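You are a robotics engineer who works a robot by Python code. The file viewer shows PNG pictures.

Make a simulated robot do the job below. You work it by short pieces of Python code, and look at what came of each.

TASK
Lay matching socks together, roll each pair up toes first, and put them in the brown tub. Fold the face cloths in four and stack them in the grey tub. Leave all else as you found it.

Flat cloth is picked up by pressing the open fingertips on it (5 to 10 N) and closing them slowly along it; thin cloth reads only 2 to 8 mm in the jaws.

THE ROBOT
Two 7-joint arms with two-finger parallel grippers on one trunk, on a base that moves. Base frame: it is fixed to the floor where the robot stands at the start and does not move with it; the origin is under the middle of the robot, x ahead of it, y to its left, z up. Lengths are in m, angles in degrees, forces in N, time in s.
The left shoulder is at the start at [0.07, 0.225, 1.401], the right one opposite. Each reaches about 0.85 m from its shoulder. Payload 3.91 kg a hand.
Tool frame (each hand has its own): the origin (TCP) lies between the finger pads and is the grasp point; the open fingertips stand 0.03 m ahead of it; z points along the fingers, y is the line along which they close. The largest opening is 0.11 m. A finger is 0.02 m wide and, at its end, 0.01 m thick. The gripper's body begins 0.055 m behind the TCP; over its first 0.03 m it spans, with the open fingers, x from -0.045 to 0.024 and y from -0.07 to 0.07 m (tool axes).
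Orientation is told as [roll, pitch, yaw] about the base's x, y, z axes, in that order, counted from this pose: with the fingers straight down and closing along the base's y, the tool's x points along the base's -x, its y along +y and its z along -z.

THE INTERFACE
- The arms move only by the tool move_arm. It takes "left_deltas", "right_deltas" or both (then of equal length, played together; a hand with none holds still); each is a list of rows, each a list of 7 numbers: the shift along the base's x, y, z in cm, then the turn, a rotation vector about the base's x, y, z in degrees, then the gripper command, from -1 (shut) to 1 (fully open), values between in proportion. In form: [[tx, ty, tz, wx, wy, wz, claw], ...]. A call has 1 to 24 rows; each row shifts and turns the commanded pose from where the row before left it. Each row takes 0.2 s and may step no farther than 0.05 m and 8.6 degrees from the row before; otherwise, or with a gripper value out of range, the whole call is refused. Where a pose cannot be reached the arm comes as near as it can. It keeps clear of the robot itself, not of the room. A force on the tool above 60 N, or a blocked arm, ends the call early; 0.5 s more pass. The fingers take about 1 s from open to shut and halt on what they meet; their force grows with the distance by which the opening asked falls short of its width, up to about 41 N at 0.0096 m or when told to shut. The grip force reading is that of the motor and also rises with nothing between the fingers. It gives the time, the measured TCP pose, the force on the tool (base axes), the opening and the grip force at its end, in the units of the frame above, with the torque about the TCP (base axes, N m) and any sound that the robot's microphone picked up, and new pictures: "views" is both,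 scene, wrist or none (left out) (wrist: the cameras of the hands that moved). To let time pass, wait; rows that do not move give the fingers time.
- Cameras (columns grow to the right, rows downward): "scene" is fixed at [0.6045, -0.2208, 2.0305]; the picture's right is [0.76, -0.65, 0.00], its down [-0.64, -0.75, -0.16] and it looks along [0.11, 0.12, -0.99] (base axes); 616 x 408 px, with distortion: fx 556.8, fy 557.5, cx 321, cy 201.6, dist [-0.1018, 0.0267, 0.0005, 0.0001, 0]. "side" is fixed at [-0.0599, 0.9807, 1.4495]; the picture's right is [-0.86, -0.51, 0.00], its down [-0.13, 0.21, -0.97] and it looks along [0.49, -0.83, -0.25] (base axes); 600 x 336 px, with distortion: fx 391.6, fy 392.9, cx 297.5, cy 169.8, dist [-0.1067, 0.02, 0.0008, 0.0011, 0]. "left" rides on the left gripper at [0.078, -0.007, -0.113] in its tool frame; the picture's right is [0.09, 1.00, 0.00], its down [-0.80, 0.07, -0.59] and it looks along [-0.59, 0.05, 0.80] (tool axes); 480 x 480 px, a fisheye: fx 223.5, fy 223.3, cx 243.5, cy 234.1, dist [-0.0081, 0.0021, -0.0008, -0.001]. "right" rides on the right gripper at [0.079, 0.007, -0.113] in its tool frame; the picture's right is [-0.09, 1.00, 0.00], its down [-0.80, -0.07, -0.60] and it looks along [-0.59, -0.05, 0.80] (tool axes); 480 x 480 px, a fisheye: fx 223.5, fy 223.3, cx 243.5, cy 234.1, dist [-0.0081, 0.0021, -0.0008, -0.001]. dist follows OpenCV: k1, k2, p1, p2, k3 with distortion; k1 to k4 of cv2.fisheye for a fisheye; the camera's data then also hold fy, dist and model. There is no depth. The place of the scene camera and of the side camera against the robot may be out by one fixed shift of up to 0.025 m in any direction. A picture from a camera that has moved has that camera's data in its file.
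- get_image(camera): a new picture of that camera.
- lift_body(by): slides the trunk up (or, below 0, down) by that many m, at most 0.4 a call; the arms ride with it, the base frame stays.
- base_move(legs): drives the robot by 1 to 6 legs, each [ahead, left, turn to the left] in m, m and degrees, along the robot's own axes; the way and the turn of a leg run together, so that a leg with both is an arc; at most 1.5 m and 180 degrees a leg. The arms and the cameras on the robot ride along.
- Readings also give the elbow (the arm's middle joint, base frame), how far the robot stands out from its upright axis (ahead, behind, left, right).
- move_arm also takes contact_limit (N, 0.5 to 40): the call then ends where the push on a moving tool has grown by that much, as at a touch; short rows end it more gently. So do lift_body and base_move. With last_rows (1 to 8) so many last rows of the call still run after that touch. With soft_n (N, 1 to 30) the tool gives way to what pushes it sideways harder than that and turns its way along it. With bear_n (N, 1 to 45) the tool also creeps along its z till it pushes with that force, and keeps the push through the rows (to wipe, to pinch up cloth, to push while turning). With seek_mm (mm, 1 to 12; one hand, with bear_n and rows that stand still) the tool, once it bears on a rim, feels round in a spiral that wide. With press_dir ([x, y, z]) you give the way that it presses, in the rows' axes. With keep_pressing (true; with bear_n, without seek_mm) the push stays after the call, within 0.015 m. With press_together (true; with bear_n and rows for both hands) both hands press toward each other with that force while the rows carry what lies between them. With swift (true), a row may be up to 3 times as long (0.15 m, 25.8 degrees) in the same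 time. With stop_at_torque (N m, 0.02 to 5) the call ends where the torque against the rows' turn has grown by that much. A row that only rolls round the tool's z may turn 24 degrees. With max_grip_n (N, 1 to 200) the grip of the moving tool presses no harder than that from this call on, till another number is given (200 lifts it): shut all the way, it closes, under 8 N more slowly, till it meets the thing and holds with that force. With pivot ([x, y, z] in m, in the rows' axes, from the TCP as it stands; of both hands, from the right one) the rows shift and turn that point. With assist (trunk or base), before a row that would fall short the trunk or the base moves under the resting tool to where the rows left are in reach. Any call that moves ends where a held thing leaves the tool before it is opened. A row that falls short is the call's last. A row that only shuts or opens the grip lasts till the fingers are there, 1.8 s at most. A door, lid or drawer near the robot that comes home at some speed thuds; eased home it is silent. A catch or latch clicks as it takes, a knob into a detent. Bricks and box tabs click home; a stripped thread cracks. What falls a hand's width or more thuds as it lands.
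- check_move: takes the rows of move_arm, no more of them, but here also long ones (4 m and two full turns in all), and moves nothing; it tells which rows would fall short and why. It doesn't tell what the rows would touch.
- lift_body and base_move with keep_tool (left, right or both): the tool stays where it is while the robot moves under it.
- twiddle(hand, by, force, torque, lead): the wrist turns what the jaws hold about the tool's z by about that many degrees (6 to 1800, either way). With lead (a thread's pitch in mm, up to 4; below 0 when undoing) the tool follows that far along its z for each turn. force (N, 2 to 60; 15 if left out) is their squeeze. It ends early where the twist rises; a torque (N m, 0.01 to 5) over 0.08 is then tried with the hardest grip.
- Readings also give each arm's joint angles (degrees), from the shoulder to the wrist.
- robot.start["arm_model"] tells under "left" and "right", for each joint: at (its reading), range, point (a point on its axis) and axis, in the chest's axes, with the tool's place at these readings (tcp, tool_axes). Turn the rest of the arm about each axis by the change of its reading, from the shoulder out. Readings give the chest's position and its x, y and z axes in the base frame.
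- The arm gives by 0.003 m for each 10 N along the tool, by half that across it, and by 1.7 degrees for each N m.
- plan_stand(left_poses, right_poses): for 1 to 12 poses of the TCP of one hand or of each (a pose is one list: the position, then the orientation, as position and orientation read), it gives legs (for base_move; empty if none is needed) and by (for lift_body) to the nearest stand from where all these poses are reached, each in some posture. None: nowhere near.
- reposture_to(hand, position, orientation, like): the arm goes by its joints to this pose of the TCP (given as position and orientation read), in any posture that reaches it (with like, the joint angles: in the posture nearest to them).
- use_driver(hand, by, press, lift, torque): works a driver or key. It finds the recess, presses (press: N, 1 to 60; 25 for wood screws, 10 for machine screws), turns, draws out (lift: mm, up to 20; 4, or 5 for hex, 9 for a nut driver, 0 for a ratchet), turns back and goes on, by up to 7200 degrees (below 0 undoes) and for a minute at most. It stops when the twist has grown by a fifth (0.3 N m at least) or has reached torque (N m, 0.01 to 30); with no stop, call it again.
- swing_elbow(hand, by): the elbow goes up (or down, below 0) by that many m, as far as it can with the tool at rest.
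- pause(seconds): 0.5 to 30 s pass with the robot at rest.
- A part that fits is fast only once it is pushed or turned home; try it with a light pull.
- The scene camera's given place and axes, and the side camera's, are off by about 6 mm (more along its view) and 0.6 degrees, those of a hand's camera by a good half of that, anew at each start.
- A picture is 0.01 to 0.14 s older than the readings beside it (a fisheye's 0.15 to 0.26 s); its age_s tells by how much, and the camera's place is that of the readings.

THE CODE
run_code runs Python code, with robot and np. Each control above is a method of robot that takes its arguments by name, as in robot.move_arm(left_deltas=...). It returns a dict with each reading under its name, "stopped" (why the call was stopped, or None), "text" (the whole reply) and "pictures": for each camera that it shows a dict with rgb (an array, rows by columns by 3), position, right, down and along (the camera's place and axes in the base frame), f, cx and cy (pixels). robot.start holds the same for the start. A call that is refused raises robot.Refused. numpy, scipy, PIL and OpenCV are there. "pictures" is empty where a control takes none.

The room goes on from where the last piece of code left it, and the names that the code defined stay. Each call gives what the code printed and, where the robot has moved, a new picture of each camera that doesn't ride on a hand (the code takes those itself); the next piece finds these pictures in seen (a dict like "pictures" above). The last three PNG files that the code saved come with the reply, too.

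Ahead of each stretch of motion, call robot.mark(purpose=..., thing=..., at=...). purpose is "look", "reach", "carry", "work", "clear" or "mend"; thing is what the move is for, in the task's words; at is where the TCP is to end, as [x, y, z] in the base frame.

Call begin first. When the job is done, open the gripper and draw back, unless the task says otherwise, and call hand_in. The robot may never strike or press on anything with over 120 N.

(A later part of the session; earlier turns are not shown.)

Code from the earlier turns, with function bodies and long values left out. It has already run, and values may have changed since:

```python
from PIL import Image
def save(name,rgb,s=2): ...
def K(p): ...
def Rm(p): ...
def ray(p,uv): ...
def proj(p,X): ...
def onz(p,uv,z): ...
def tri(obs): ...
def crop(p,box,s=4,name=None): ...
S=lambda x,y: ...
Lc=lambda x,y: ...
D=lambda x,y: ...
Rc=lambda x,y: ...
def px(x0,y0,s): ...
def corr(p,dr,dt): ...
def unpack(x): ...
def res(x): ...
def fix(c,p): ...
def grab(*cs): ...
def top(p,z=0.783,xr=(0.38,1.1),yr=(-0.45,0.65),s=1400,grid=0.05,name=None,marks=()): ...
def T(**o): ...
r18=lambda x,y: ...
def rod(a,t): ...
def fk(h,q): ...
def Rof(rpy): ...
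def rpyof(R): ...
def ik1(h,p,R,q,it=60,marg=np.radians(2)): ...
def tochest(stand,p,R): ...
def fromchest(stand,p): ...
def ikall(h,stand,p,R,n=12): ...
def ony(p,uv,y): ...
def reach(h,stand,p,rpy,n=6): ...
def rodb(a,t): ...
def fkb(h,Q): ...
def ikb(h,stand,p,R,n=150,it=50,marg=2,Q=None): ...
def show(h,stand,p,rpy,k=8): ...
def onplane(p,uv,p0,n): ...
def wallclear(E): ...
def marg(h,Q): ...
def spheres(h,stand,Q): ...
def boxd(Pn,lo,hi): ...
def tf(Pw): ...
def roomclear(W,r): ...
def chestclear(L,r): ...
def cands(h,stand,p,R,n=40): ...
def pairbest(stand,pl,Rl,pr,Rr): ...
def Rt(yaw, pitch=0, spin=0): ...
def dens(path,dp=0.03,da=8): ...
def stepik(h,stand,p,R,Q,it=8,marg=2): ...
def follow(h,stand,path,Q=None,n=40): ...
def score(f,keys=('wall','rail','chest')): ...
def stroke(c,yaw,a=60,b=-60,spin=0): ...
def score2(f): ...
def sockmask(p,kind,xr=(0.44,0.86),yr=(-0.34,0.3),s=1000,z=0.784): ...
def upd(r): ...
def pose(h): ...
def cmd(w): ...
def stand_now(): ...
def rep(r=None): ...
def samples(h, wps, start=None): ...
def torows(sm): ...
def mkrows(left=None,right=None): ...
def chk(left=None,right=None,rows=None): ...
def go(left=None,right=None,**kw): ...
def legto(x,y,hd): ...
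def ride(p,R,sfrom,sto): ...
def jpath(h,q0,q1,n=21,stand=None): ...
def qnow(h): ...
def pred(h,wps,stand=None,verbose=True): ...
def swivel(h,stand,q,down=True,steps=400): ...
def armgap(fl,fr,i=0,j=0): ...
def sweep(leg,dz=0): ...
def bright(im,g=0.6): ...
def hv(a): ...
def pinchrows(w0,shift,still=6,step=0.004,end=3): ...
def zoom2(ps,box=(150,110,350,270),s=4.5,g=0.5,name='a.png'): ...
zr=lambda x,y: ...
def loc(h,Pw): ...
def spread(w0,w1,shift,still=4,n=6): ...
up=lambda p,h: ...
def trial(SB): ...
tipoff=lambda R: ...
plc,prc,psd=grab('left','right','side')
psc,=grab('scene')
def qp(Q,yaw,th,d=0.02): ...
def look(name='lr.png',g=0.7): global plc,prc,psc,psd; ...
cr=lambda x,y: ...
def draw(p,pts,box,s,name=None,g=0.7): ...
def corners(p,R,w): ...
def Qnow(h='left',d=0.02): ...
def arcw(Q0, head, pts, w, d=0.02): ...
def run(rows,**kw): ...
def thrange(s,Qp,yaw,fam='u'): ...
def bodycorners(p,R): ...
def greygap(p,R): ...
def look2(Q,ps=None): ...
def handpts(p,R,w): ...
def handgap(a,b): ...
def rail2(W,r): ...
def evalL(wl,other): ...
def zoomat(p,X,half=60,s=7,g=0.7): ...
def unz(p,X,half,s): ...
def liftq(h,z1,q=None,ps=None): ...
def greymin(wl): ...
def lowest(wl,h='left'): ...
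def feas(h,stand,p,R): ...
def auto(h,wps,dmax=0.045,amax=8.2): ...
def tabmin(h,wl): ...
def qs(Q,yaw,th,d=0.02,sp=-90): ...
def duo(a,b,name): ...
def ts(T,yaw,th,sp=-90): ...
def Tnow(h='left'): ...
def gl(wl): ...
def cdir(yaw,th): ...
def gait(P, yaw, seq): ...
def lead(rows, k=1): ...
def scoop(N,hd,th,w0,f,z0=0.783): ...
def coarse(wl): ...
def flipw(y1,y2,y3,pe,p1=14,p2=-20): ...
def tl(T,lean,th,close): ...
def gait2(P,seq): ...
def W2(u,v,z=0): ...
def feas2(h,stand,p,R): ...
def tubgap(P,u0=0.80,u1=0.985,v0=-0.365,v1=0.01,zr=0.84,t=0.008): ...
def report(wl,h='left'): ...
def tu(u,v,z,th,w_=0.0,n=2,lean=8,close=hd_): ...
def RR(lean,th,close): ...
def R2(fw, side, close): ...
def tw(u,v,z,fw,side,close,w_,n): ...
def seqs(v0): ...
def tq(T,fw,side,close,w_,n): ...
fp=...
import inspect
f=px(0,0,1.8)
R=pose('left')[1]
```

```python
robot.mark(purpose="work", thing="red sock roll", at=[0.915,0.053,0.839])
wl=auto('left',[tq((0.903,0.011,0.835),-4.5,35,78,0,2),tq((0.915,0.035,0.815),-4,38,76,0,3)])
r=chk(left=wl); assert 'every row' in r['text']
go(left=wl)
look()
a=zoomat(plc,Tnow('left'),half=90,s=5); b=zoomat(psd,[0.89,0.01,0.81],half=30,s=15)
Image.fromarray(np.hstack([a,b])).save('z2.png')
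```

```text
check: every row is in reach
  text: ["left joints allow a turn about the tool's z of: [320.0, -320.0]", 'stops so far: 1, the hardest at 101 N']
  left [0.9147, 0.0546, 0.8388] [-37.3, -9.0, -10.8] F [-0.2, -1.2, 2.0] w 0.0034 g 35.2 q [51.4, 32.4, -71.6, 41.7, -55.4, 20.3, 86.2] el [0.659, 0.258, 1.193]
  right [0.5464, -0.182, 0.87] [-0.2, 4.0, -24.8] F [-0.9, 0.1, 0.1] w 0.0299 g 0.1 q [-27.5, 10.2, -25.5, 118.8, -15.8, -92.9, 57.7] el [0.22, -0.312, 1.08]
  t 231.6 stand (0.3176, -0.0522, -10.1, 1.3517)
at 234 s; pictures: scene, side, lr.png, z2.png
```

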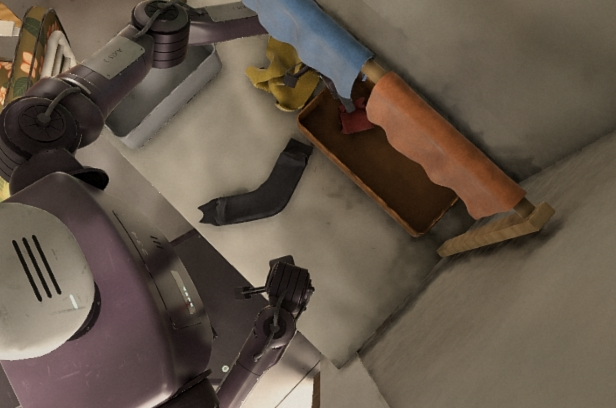

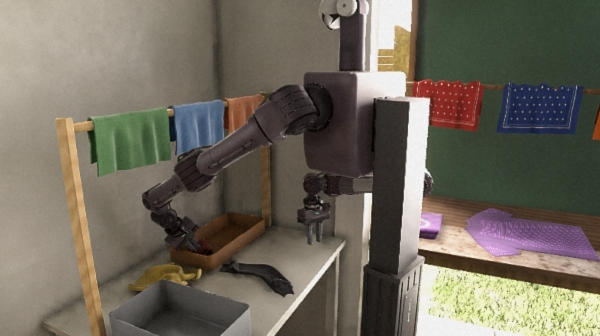

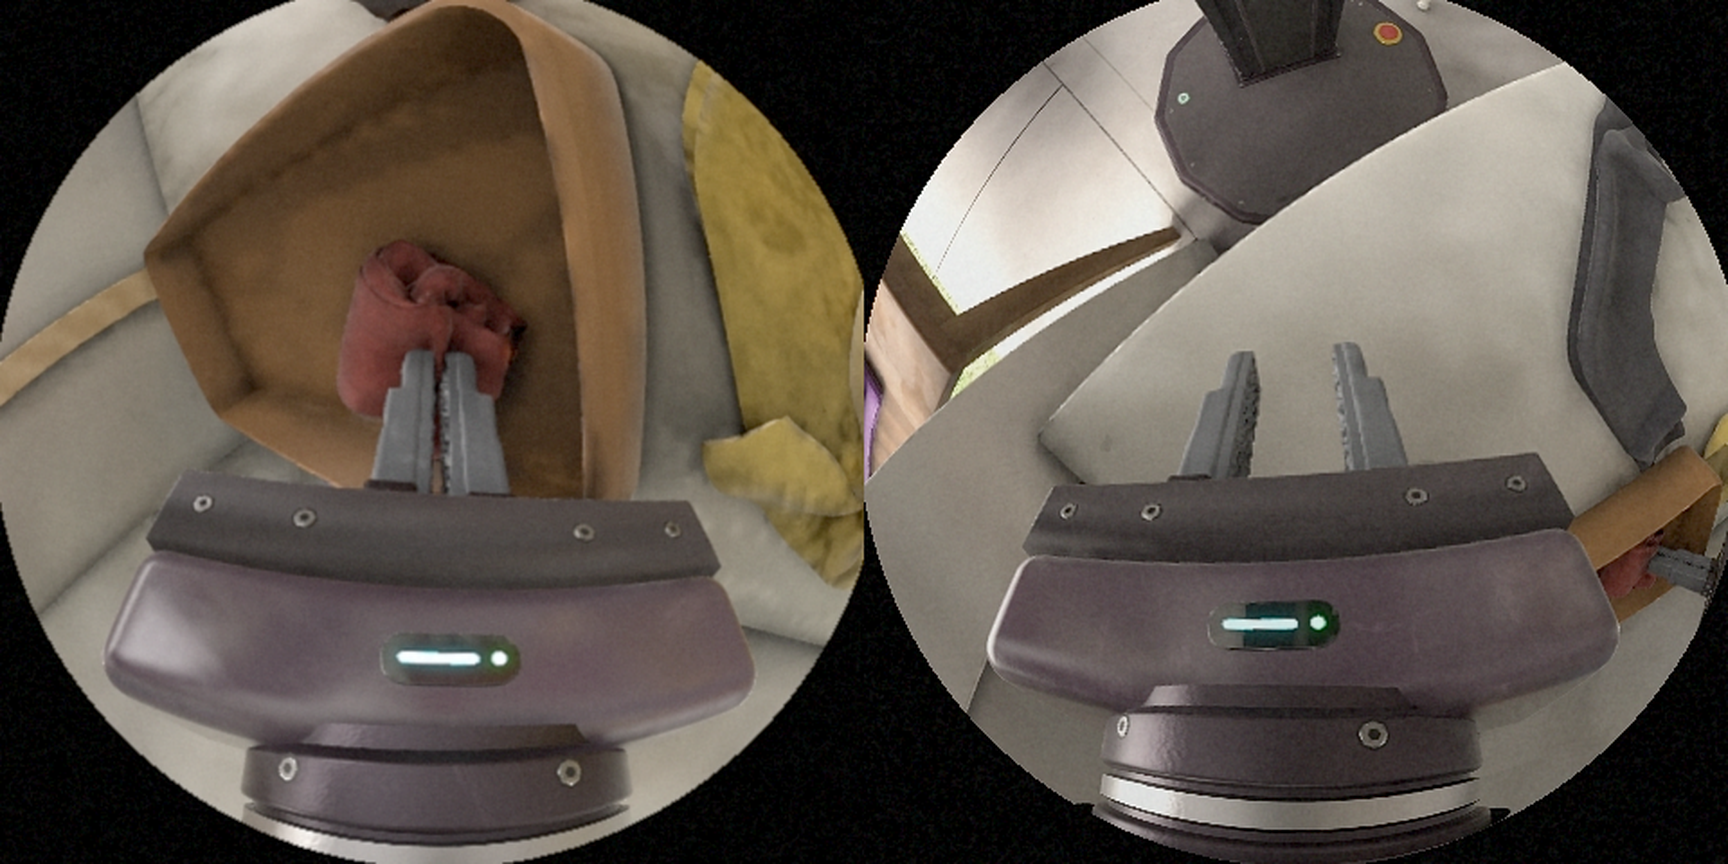

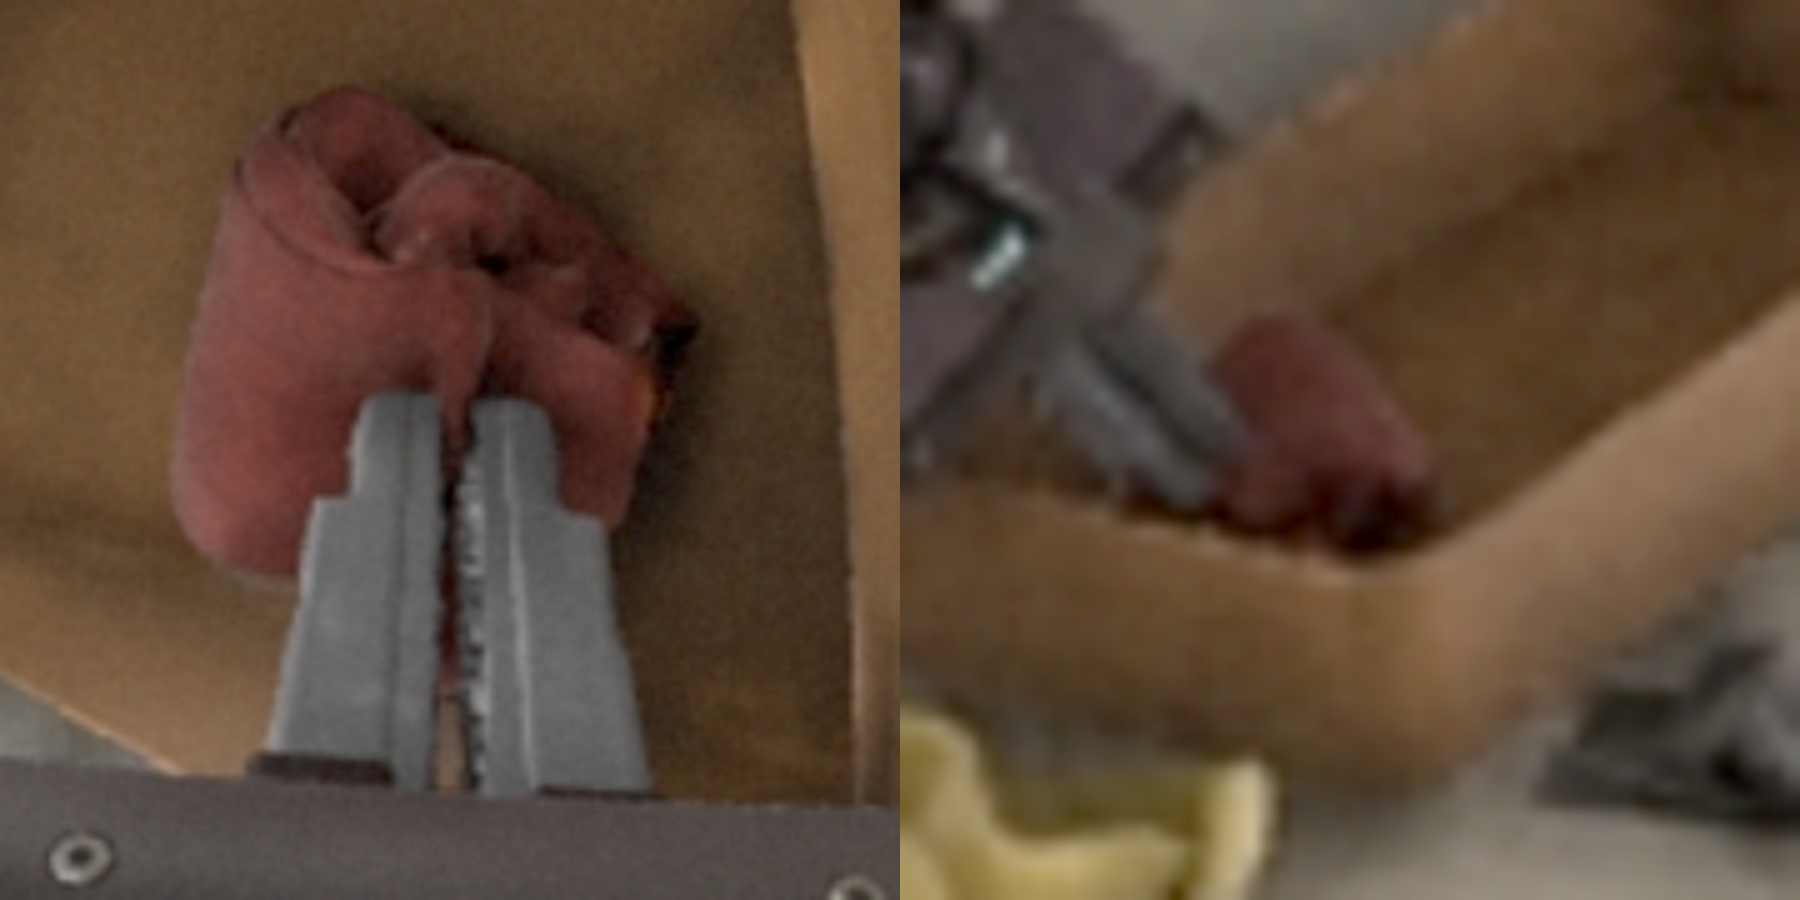

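```python
robot.mark(purpose="clear", thing="red sock roll", at=[0.87,0.05,0.90])
wl=auto('left',[tq((0.914,0.036,0.818),-4,36,76,0.02,2),tq((0.912,0.044,0.845),-2,28,77,0.024,2),tq((0.885,0.04,0.868),8,12,80,0.03,3)])
r,fl=report(wl); assert 'every row' in r['text']
rows=mkrows(left=wl); rows['left']=[[0,0,0,0,0,0,cmd(0.014)]]+rows['left']
rows['left'][1][6]=cmd(0.02)
run(rows)
look()
a=zoomat(plc,[0.91,0.02,0.8],half=90,s=5); b=zoomat(psd,[0.89,0.01,0.81],half=30,s=15)
Image.fromarray(np.hstack([a,b])).save('z2.png')
```

```text
pred left err 0.0000 [ 53.  41. -72.  79. -62. -22. 114.] el [0.65 0.3  1.21] {'wall': 0.33, 'rail': -0.027, 'postL': 0.175, 'back': 0.088, 'grey': 0.174, 'brown': -0.012, 'chest': 0.15}
 grey 0.165 tub 0.016 rail -0.014 hand 0.241 low 0.804 rows 7
check: every row is in reach
  text: ["left joints allow a turn about the tool's z of: [320.0, -180.0]", 'stops so far: 1, the hardest at 101 N']
  left [0.8799, 0.0453, 0.8966] [-9.4, -10.8, -9.0] F [-0.3, -2.5, 2.5] w 0.0282 g 0.0 q [53.5, 42.5, -72.6, 80.4, -61.1, -21.0, 115.1] el [0.648, 0.305, 1.218]
  right [0.5463, -0.1825, 0.8699] [-0.2, 4.0, -24.8] F [-0.8, -0.1, 0.0] w 0.0299 g 0.0 q [-27.4, 10.2, -25.5, 118.7, -15.8, -92.9, 57.6] el [0.221, -0.312, 1.081]
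  t 237.2 stand (0.3175, -0.0523, -10.1, 1.3521)
at 238 s; pictures: scene, side, lr.png, z2.png
```

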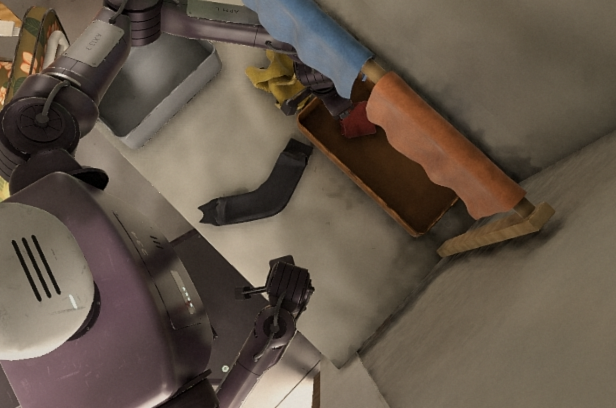

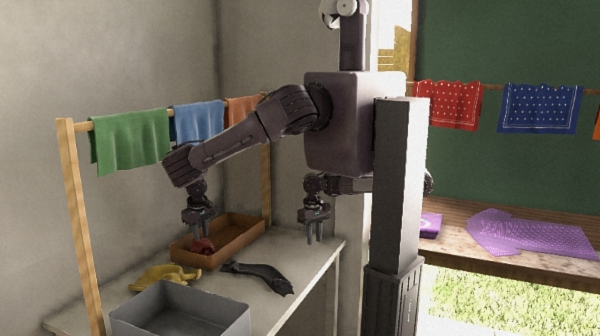

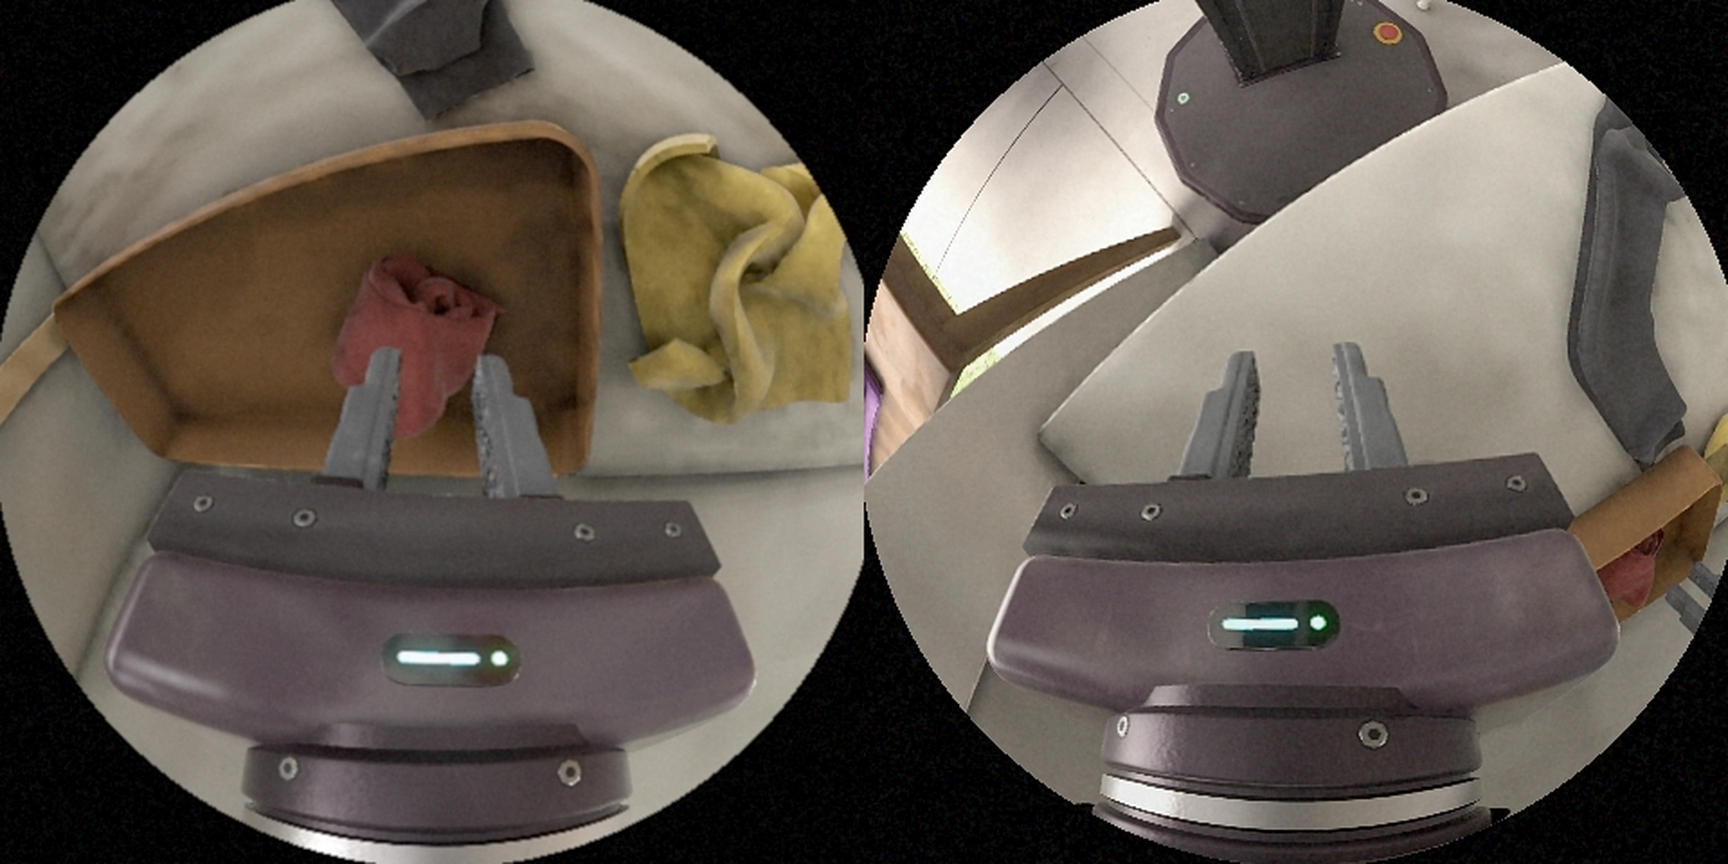

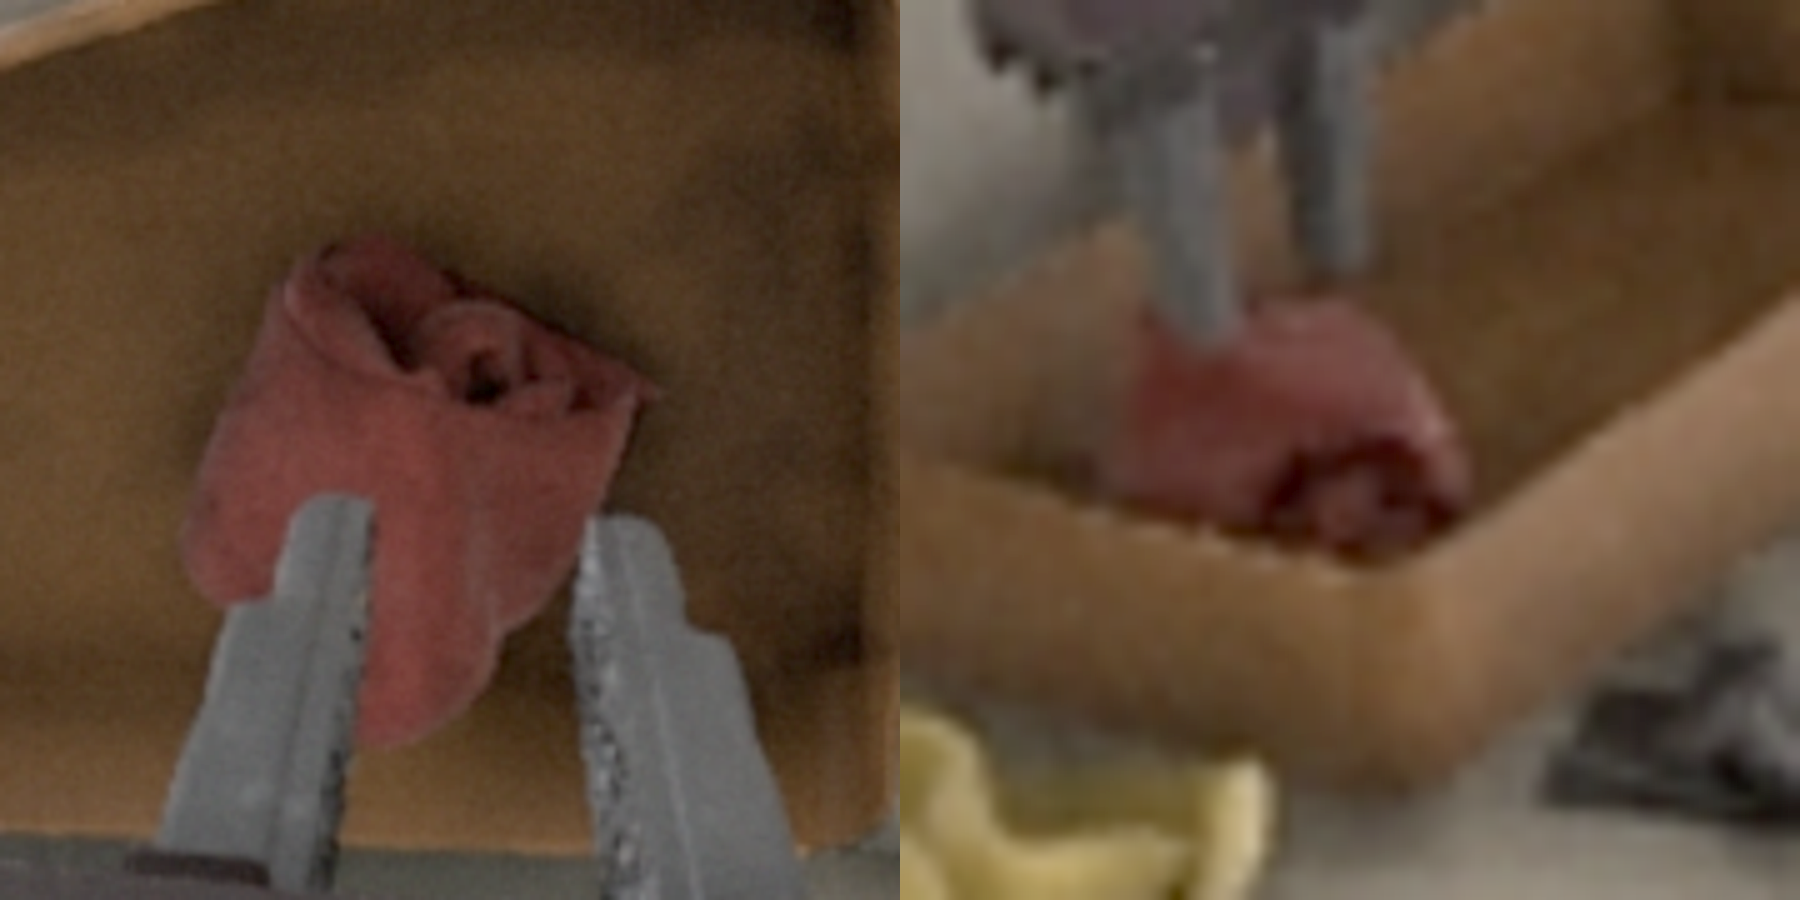

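```python
a=top(psc,z=0.785,xr=(0.44,0.84),yr=(-0.1,0.16),s=2600,grid=0.02); b=top(prc,z=0.785,xr=(0.44,0.84),yr=(-0.1,0.16),s=2600,grid=0.02)
Image.fromarray(np.hstack([bright(a,0.55),bright(b,0.6)])).save('t.png')
Image.fromarray(zoomat(psd,[0.63,0.03,0.79],half=50,s=12,g=0.5)).save('z.png')
```

```text
at 238 s; pictures: t.png, z.png
```

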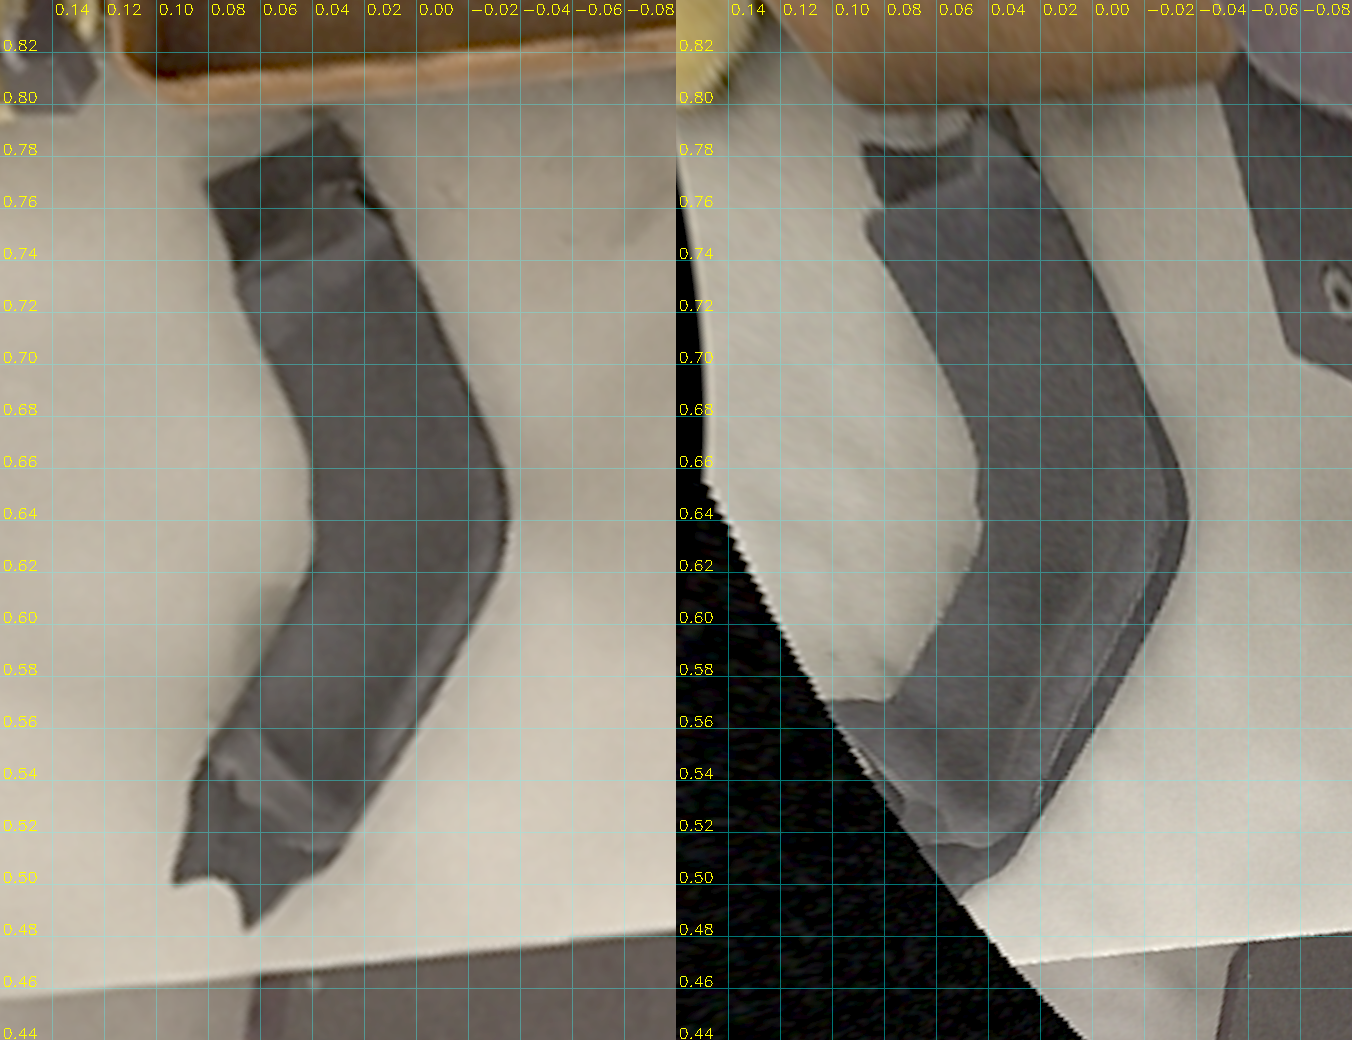

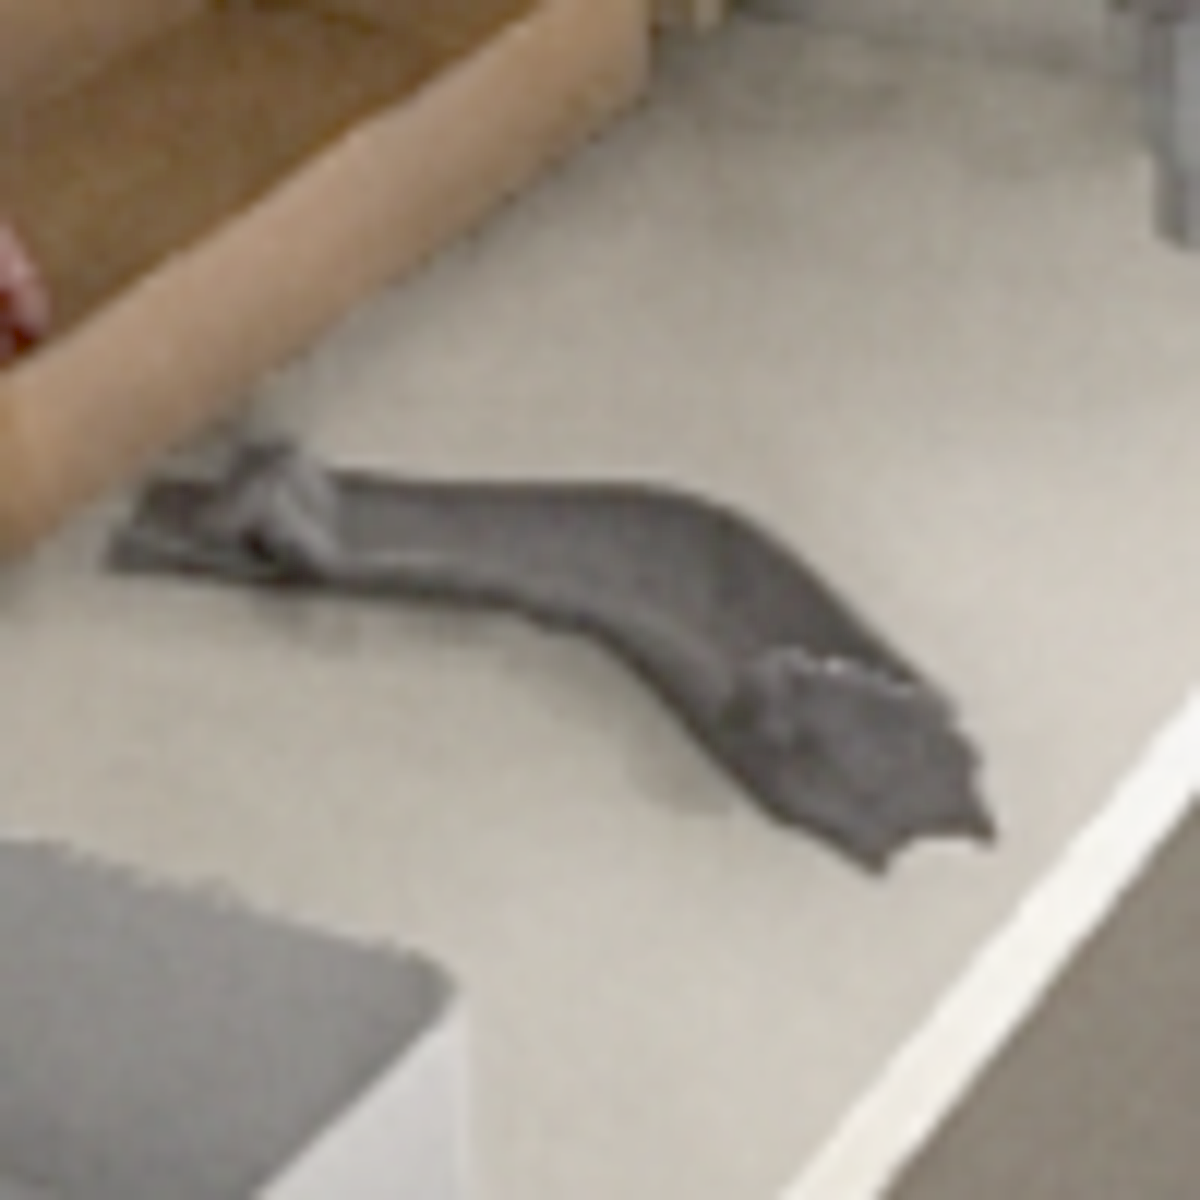

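```python
wl=auto('left',[(*tl((0.79,0.05,0.872),0,18,60),0.04,3),(*tl((0.66,0.06,0.872),-10,12,15),0.045,3),(*tl((0.525,0.062,0.86),-28,5,-28),0.05,4)])
r,fl=report(wl)
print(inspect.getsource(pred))
```

```text
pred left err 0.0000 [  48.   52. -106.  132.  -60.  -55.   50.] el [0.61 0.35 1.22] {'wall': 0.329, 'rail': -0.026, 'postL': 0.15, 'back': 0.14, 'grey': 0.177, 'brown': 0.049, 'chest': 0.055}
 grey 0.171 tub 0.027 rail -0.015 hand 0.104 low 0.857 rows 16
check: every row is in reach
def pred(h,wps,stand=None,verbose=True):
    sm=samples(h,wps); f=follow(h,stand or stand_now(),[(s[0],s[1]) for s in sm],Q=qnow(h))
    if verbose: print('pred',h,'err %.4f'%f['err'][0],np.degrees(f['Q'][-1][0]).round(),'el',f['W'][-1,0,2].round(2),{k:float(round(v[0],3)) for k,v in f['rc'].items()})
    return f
at 238 s; pictures: scene, side
```

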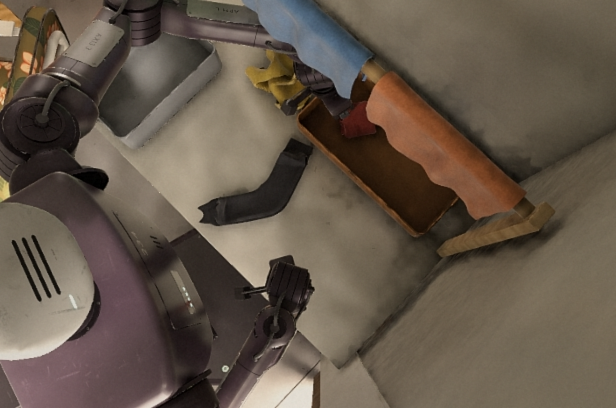

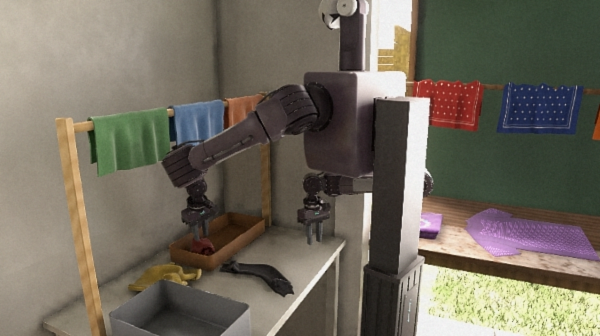

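```python
robot.mark(purpose="reach", thing="toes of the black socks", at=[0.523,0.063,0.89])
go(left=wl)
look()
a=zoomat(plc,[0.54,0.05,0.79],half=100,s=6,g=0.55)
Image.fromarray(a).save('z.png')
```

```text
text: ["left joints allow a turn about the tool's z of: [240.0, -330.0]", 'stops so far: 1, the hardest at 101 N']
  left [0.522, 0.0625, 0.8904] [4.9, -0.4, -118.3] F [-1.1, -1.5, 1.7] w 0.0503 g 0.1 q [48.3, 53.6, -106.9, 132.8, -58.7, -55.4, 48.0] el [0.606, 0.355, 1.218]
  right [0.5462, -0.1822, 0.87] [-0.2, 4.0, -24.8] F [-0.2, 0.5, 0.1] w 0.0299 g 0.1 q [-27.3, 9.9, -25.3, 118.7, -15.9, -93.1, 57.5] el [0.2209, -0.311, 1.0791]
  t 241.3 stand (0.3175, -0.0522, -10.1, 1.3511)
at 241 s; pictures: scene, side, lr.png, z.png
```

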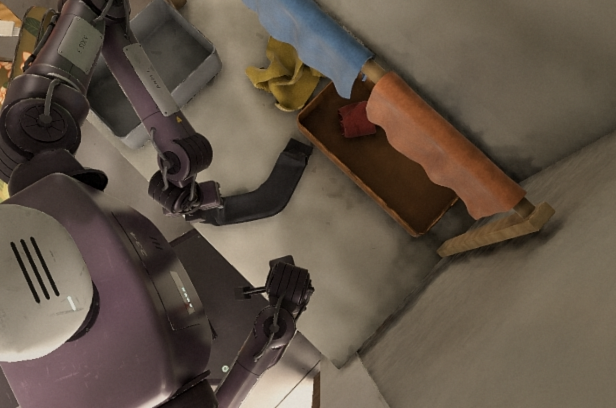

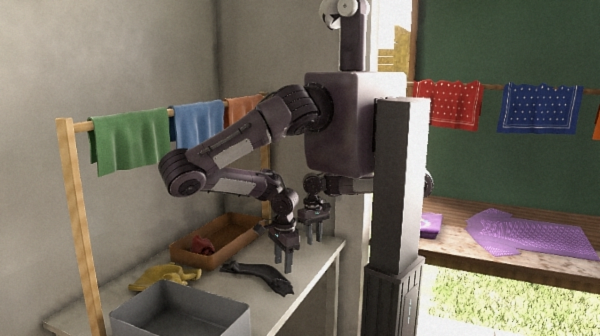

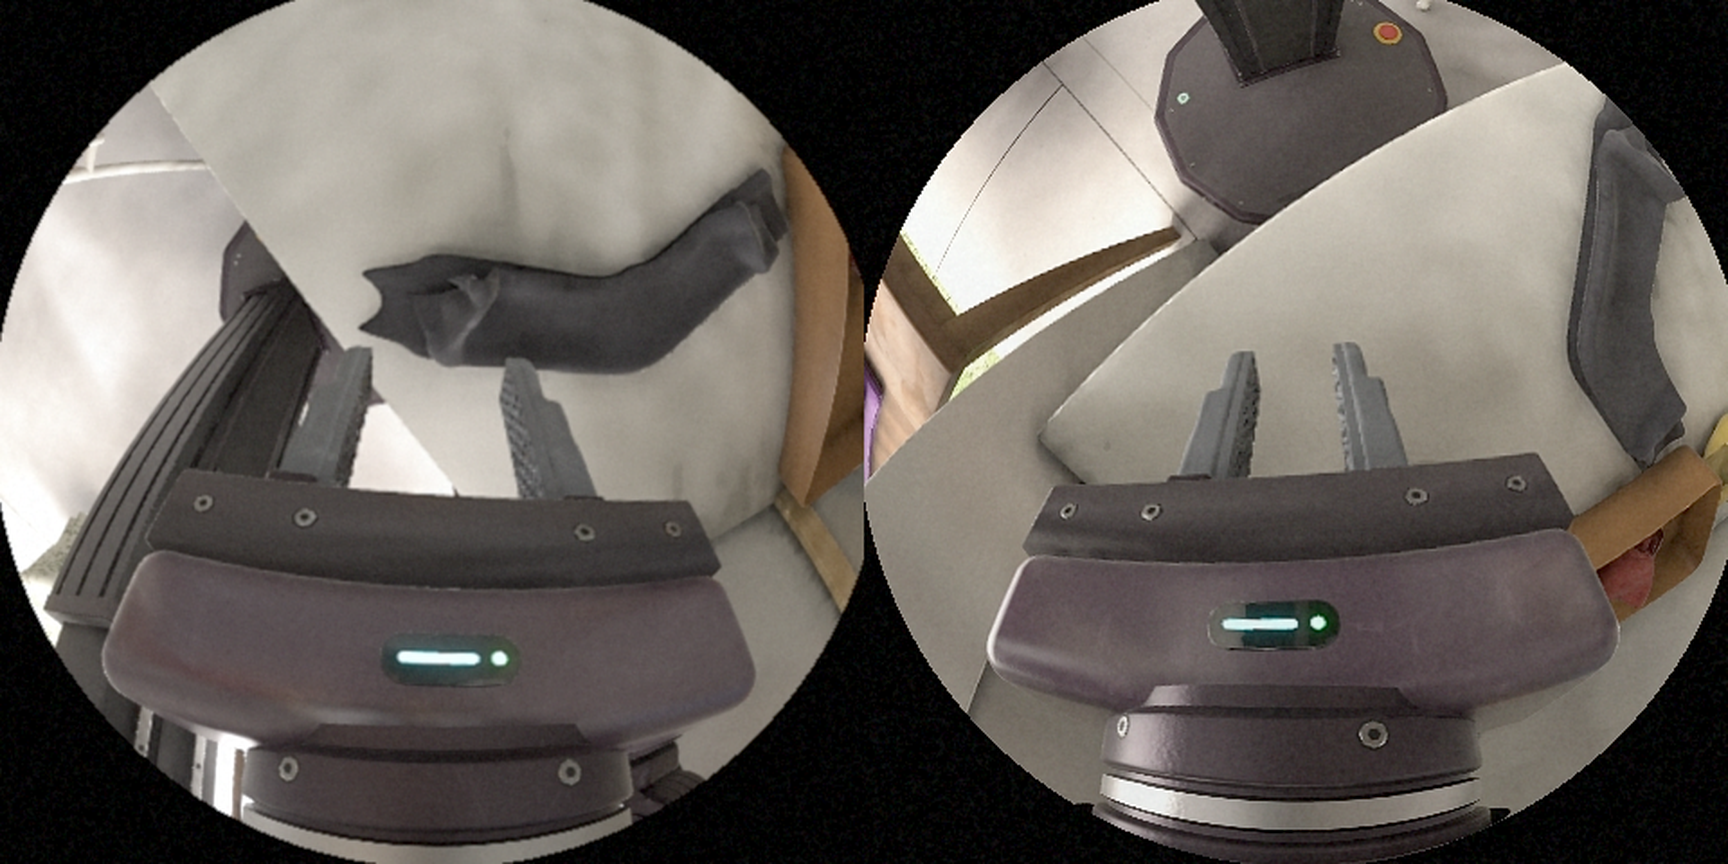

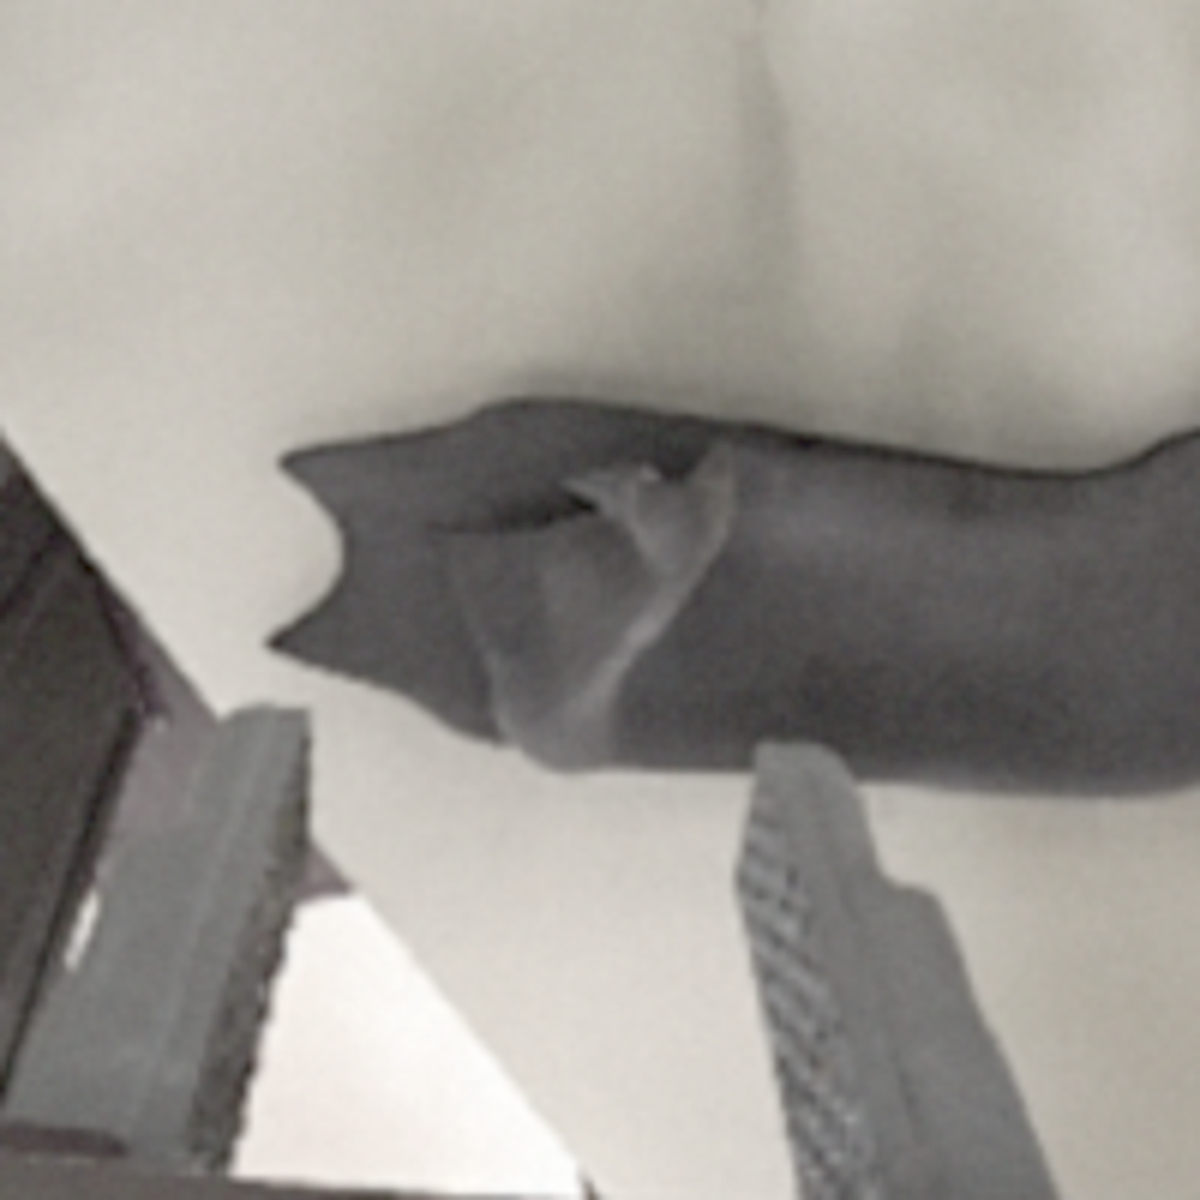

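```python
a=top(plc,z=0.785,xr=(0.46,0.66),yr=(-0.04,0.12),s=5000,grid=0.02); b=top(psc,z=0.785,xr=(0.46,0.66),yr=(-0.04,0.12),s=5000,grid=0.02)
Image.fromarray(np.hstack([bright(a,0.55),bright(b,0.55)])).save('t.png')
print(plc['position'])
Image.fromarray(np.hstack([zoomat(prc,[0.53,0.06,0.79],half=40,s=11,g=0.55),zoomat(psd,[0.53,0.06,0.79],half=20,s=22,g=0.5)])).save('z.png')
```

```text
[0.5458 0.14   1.0002]
at 241 s; pictures: t.png, z.png
```

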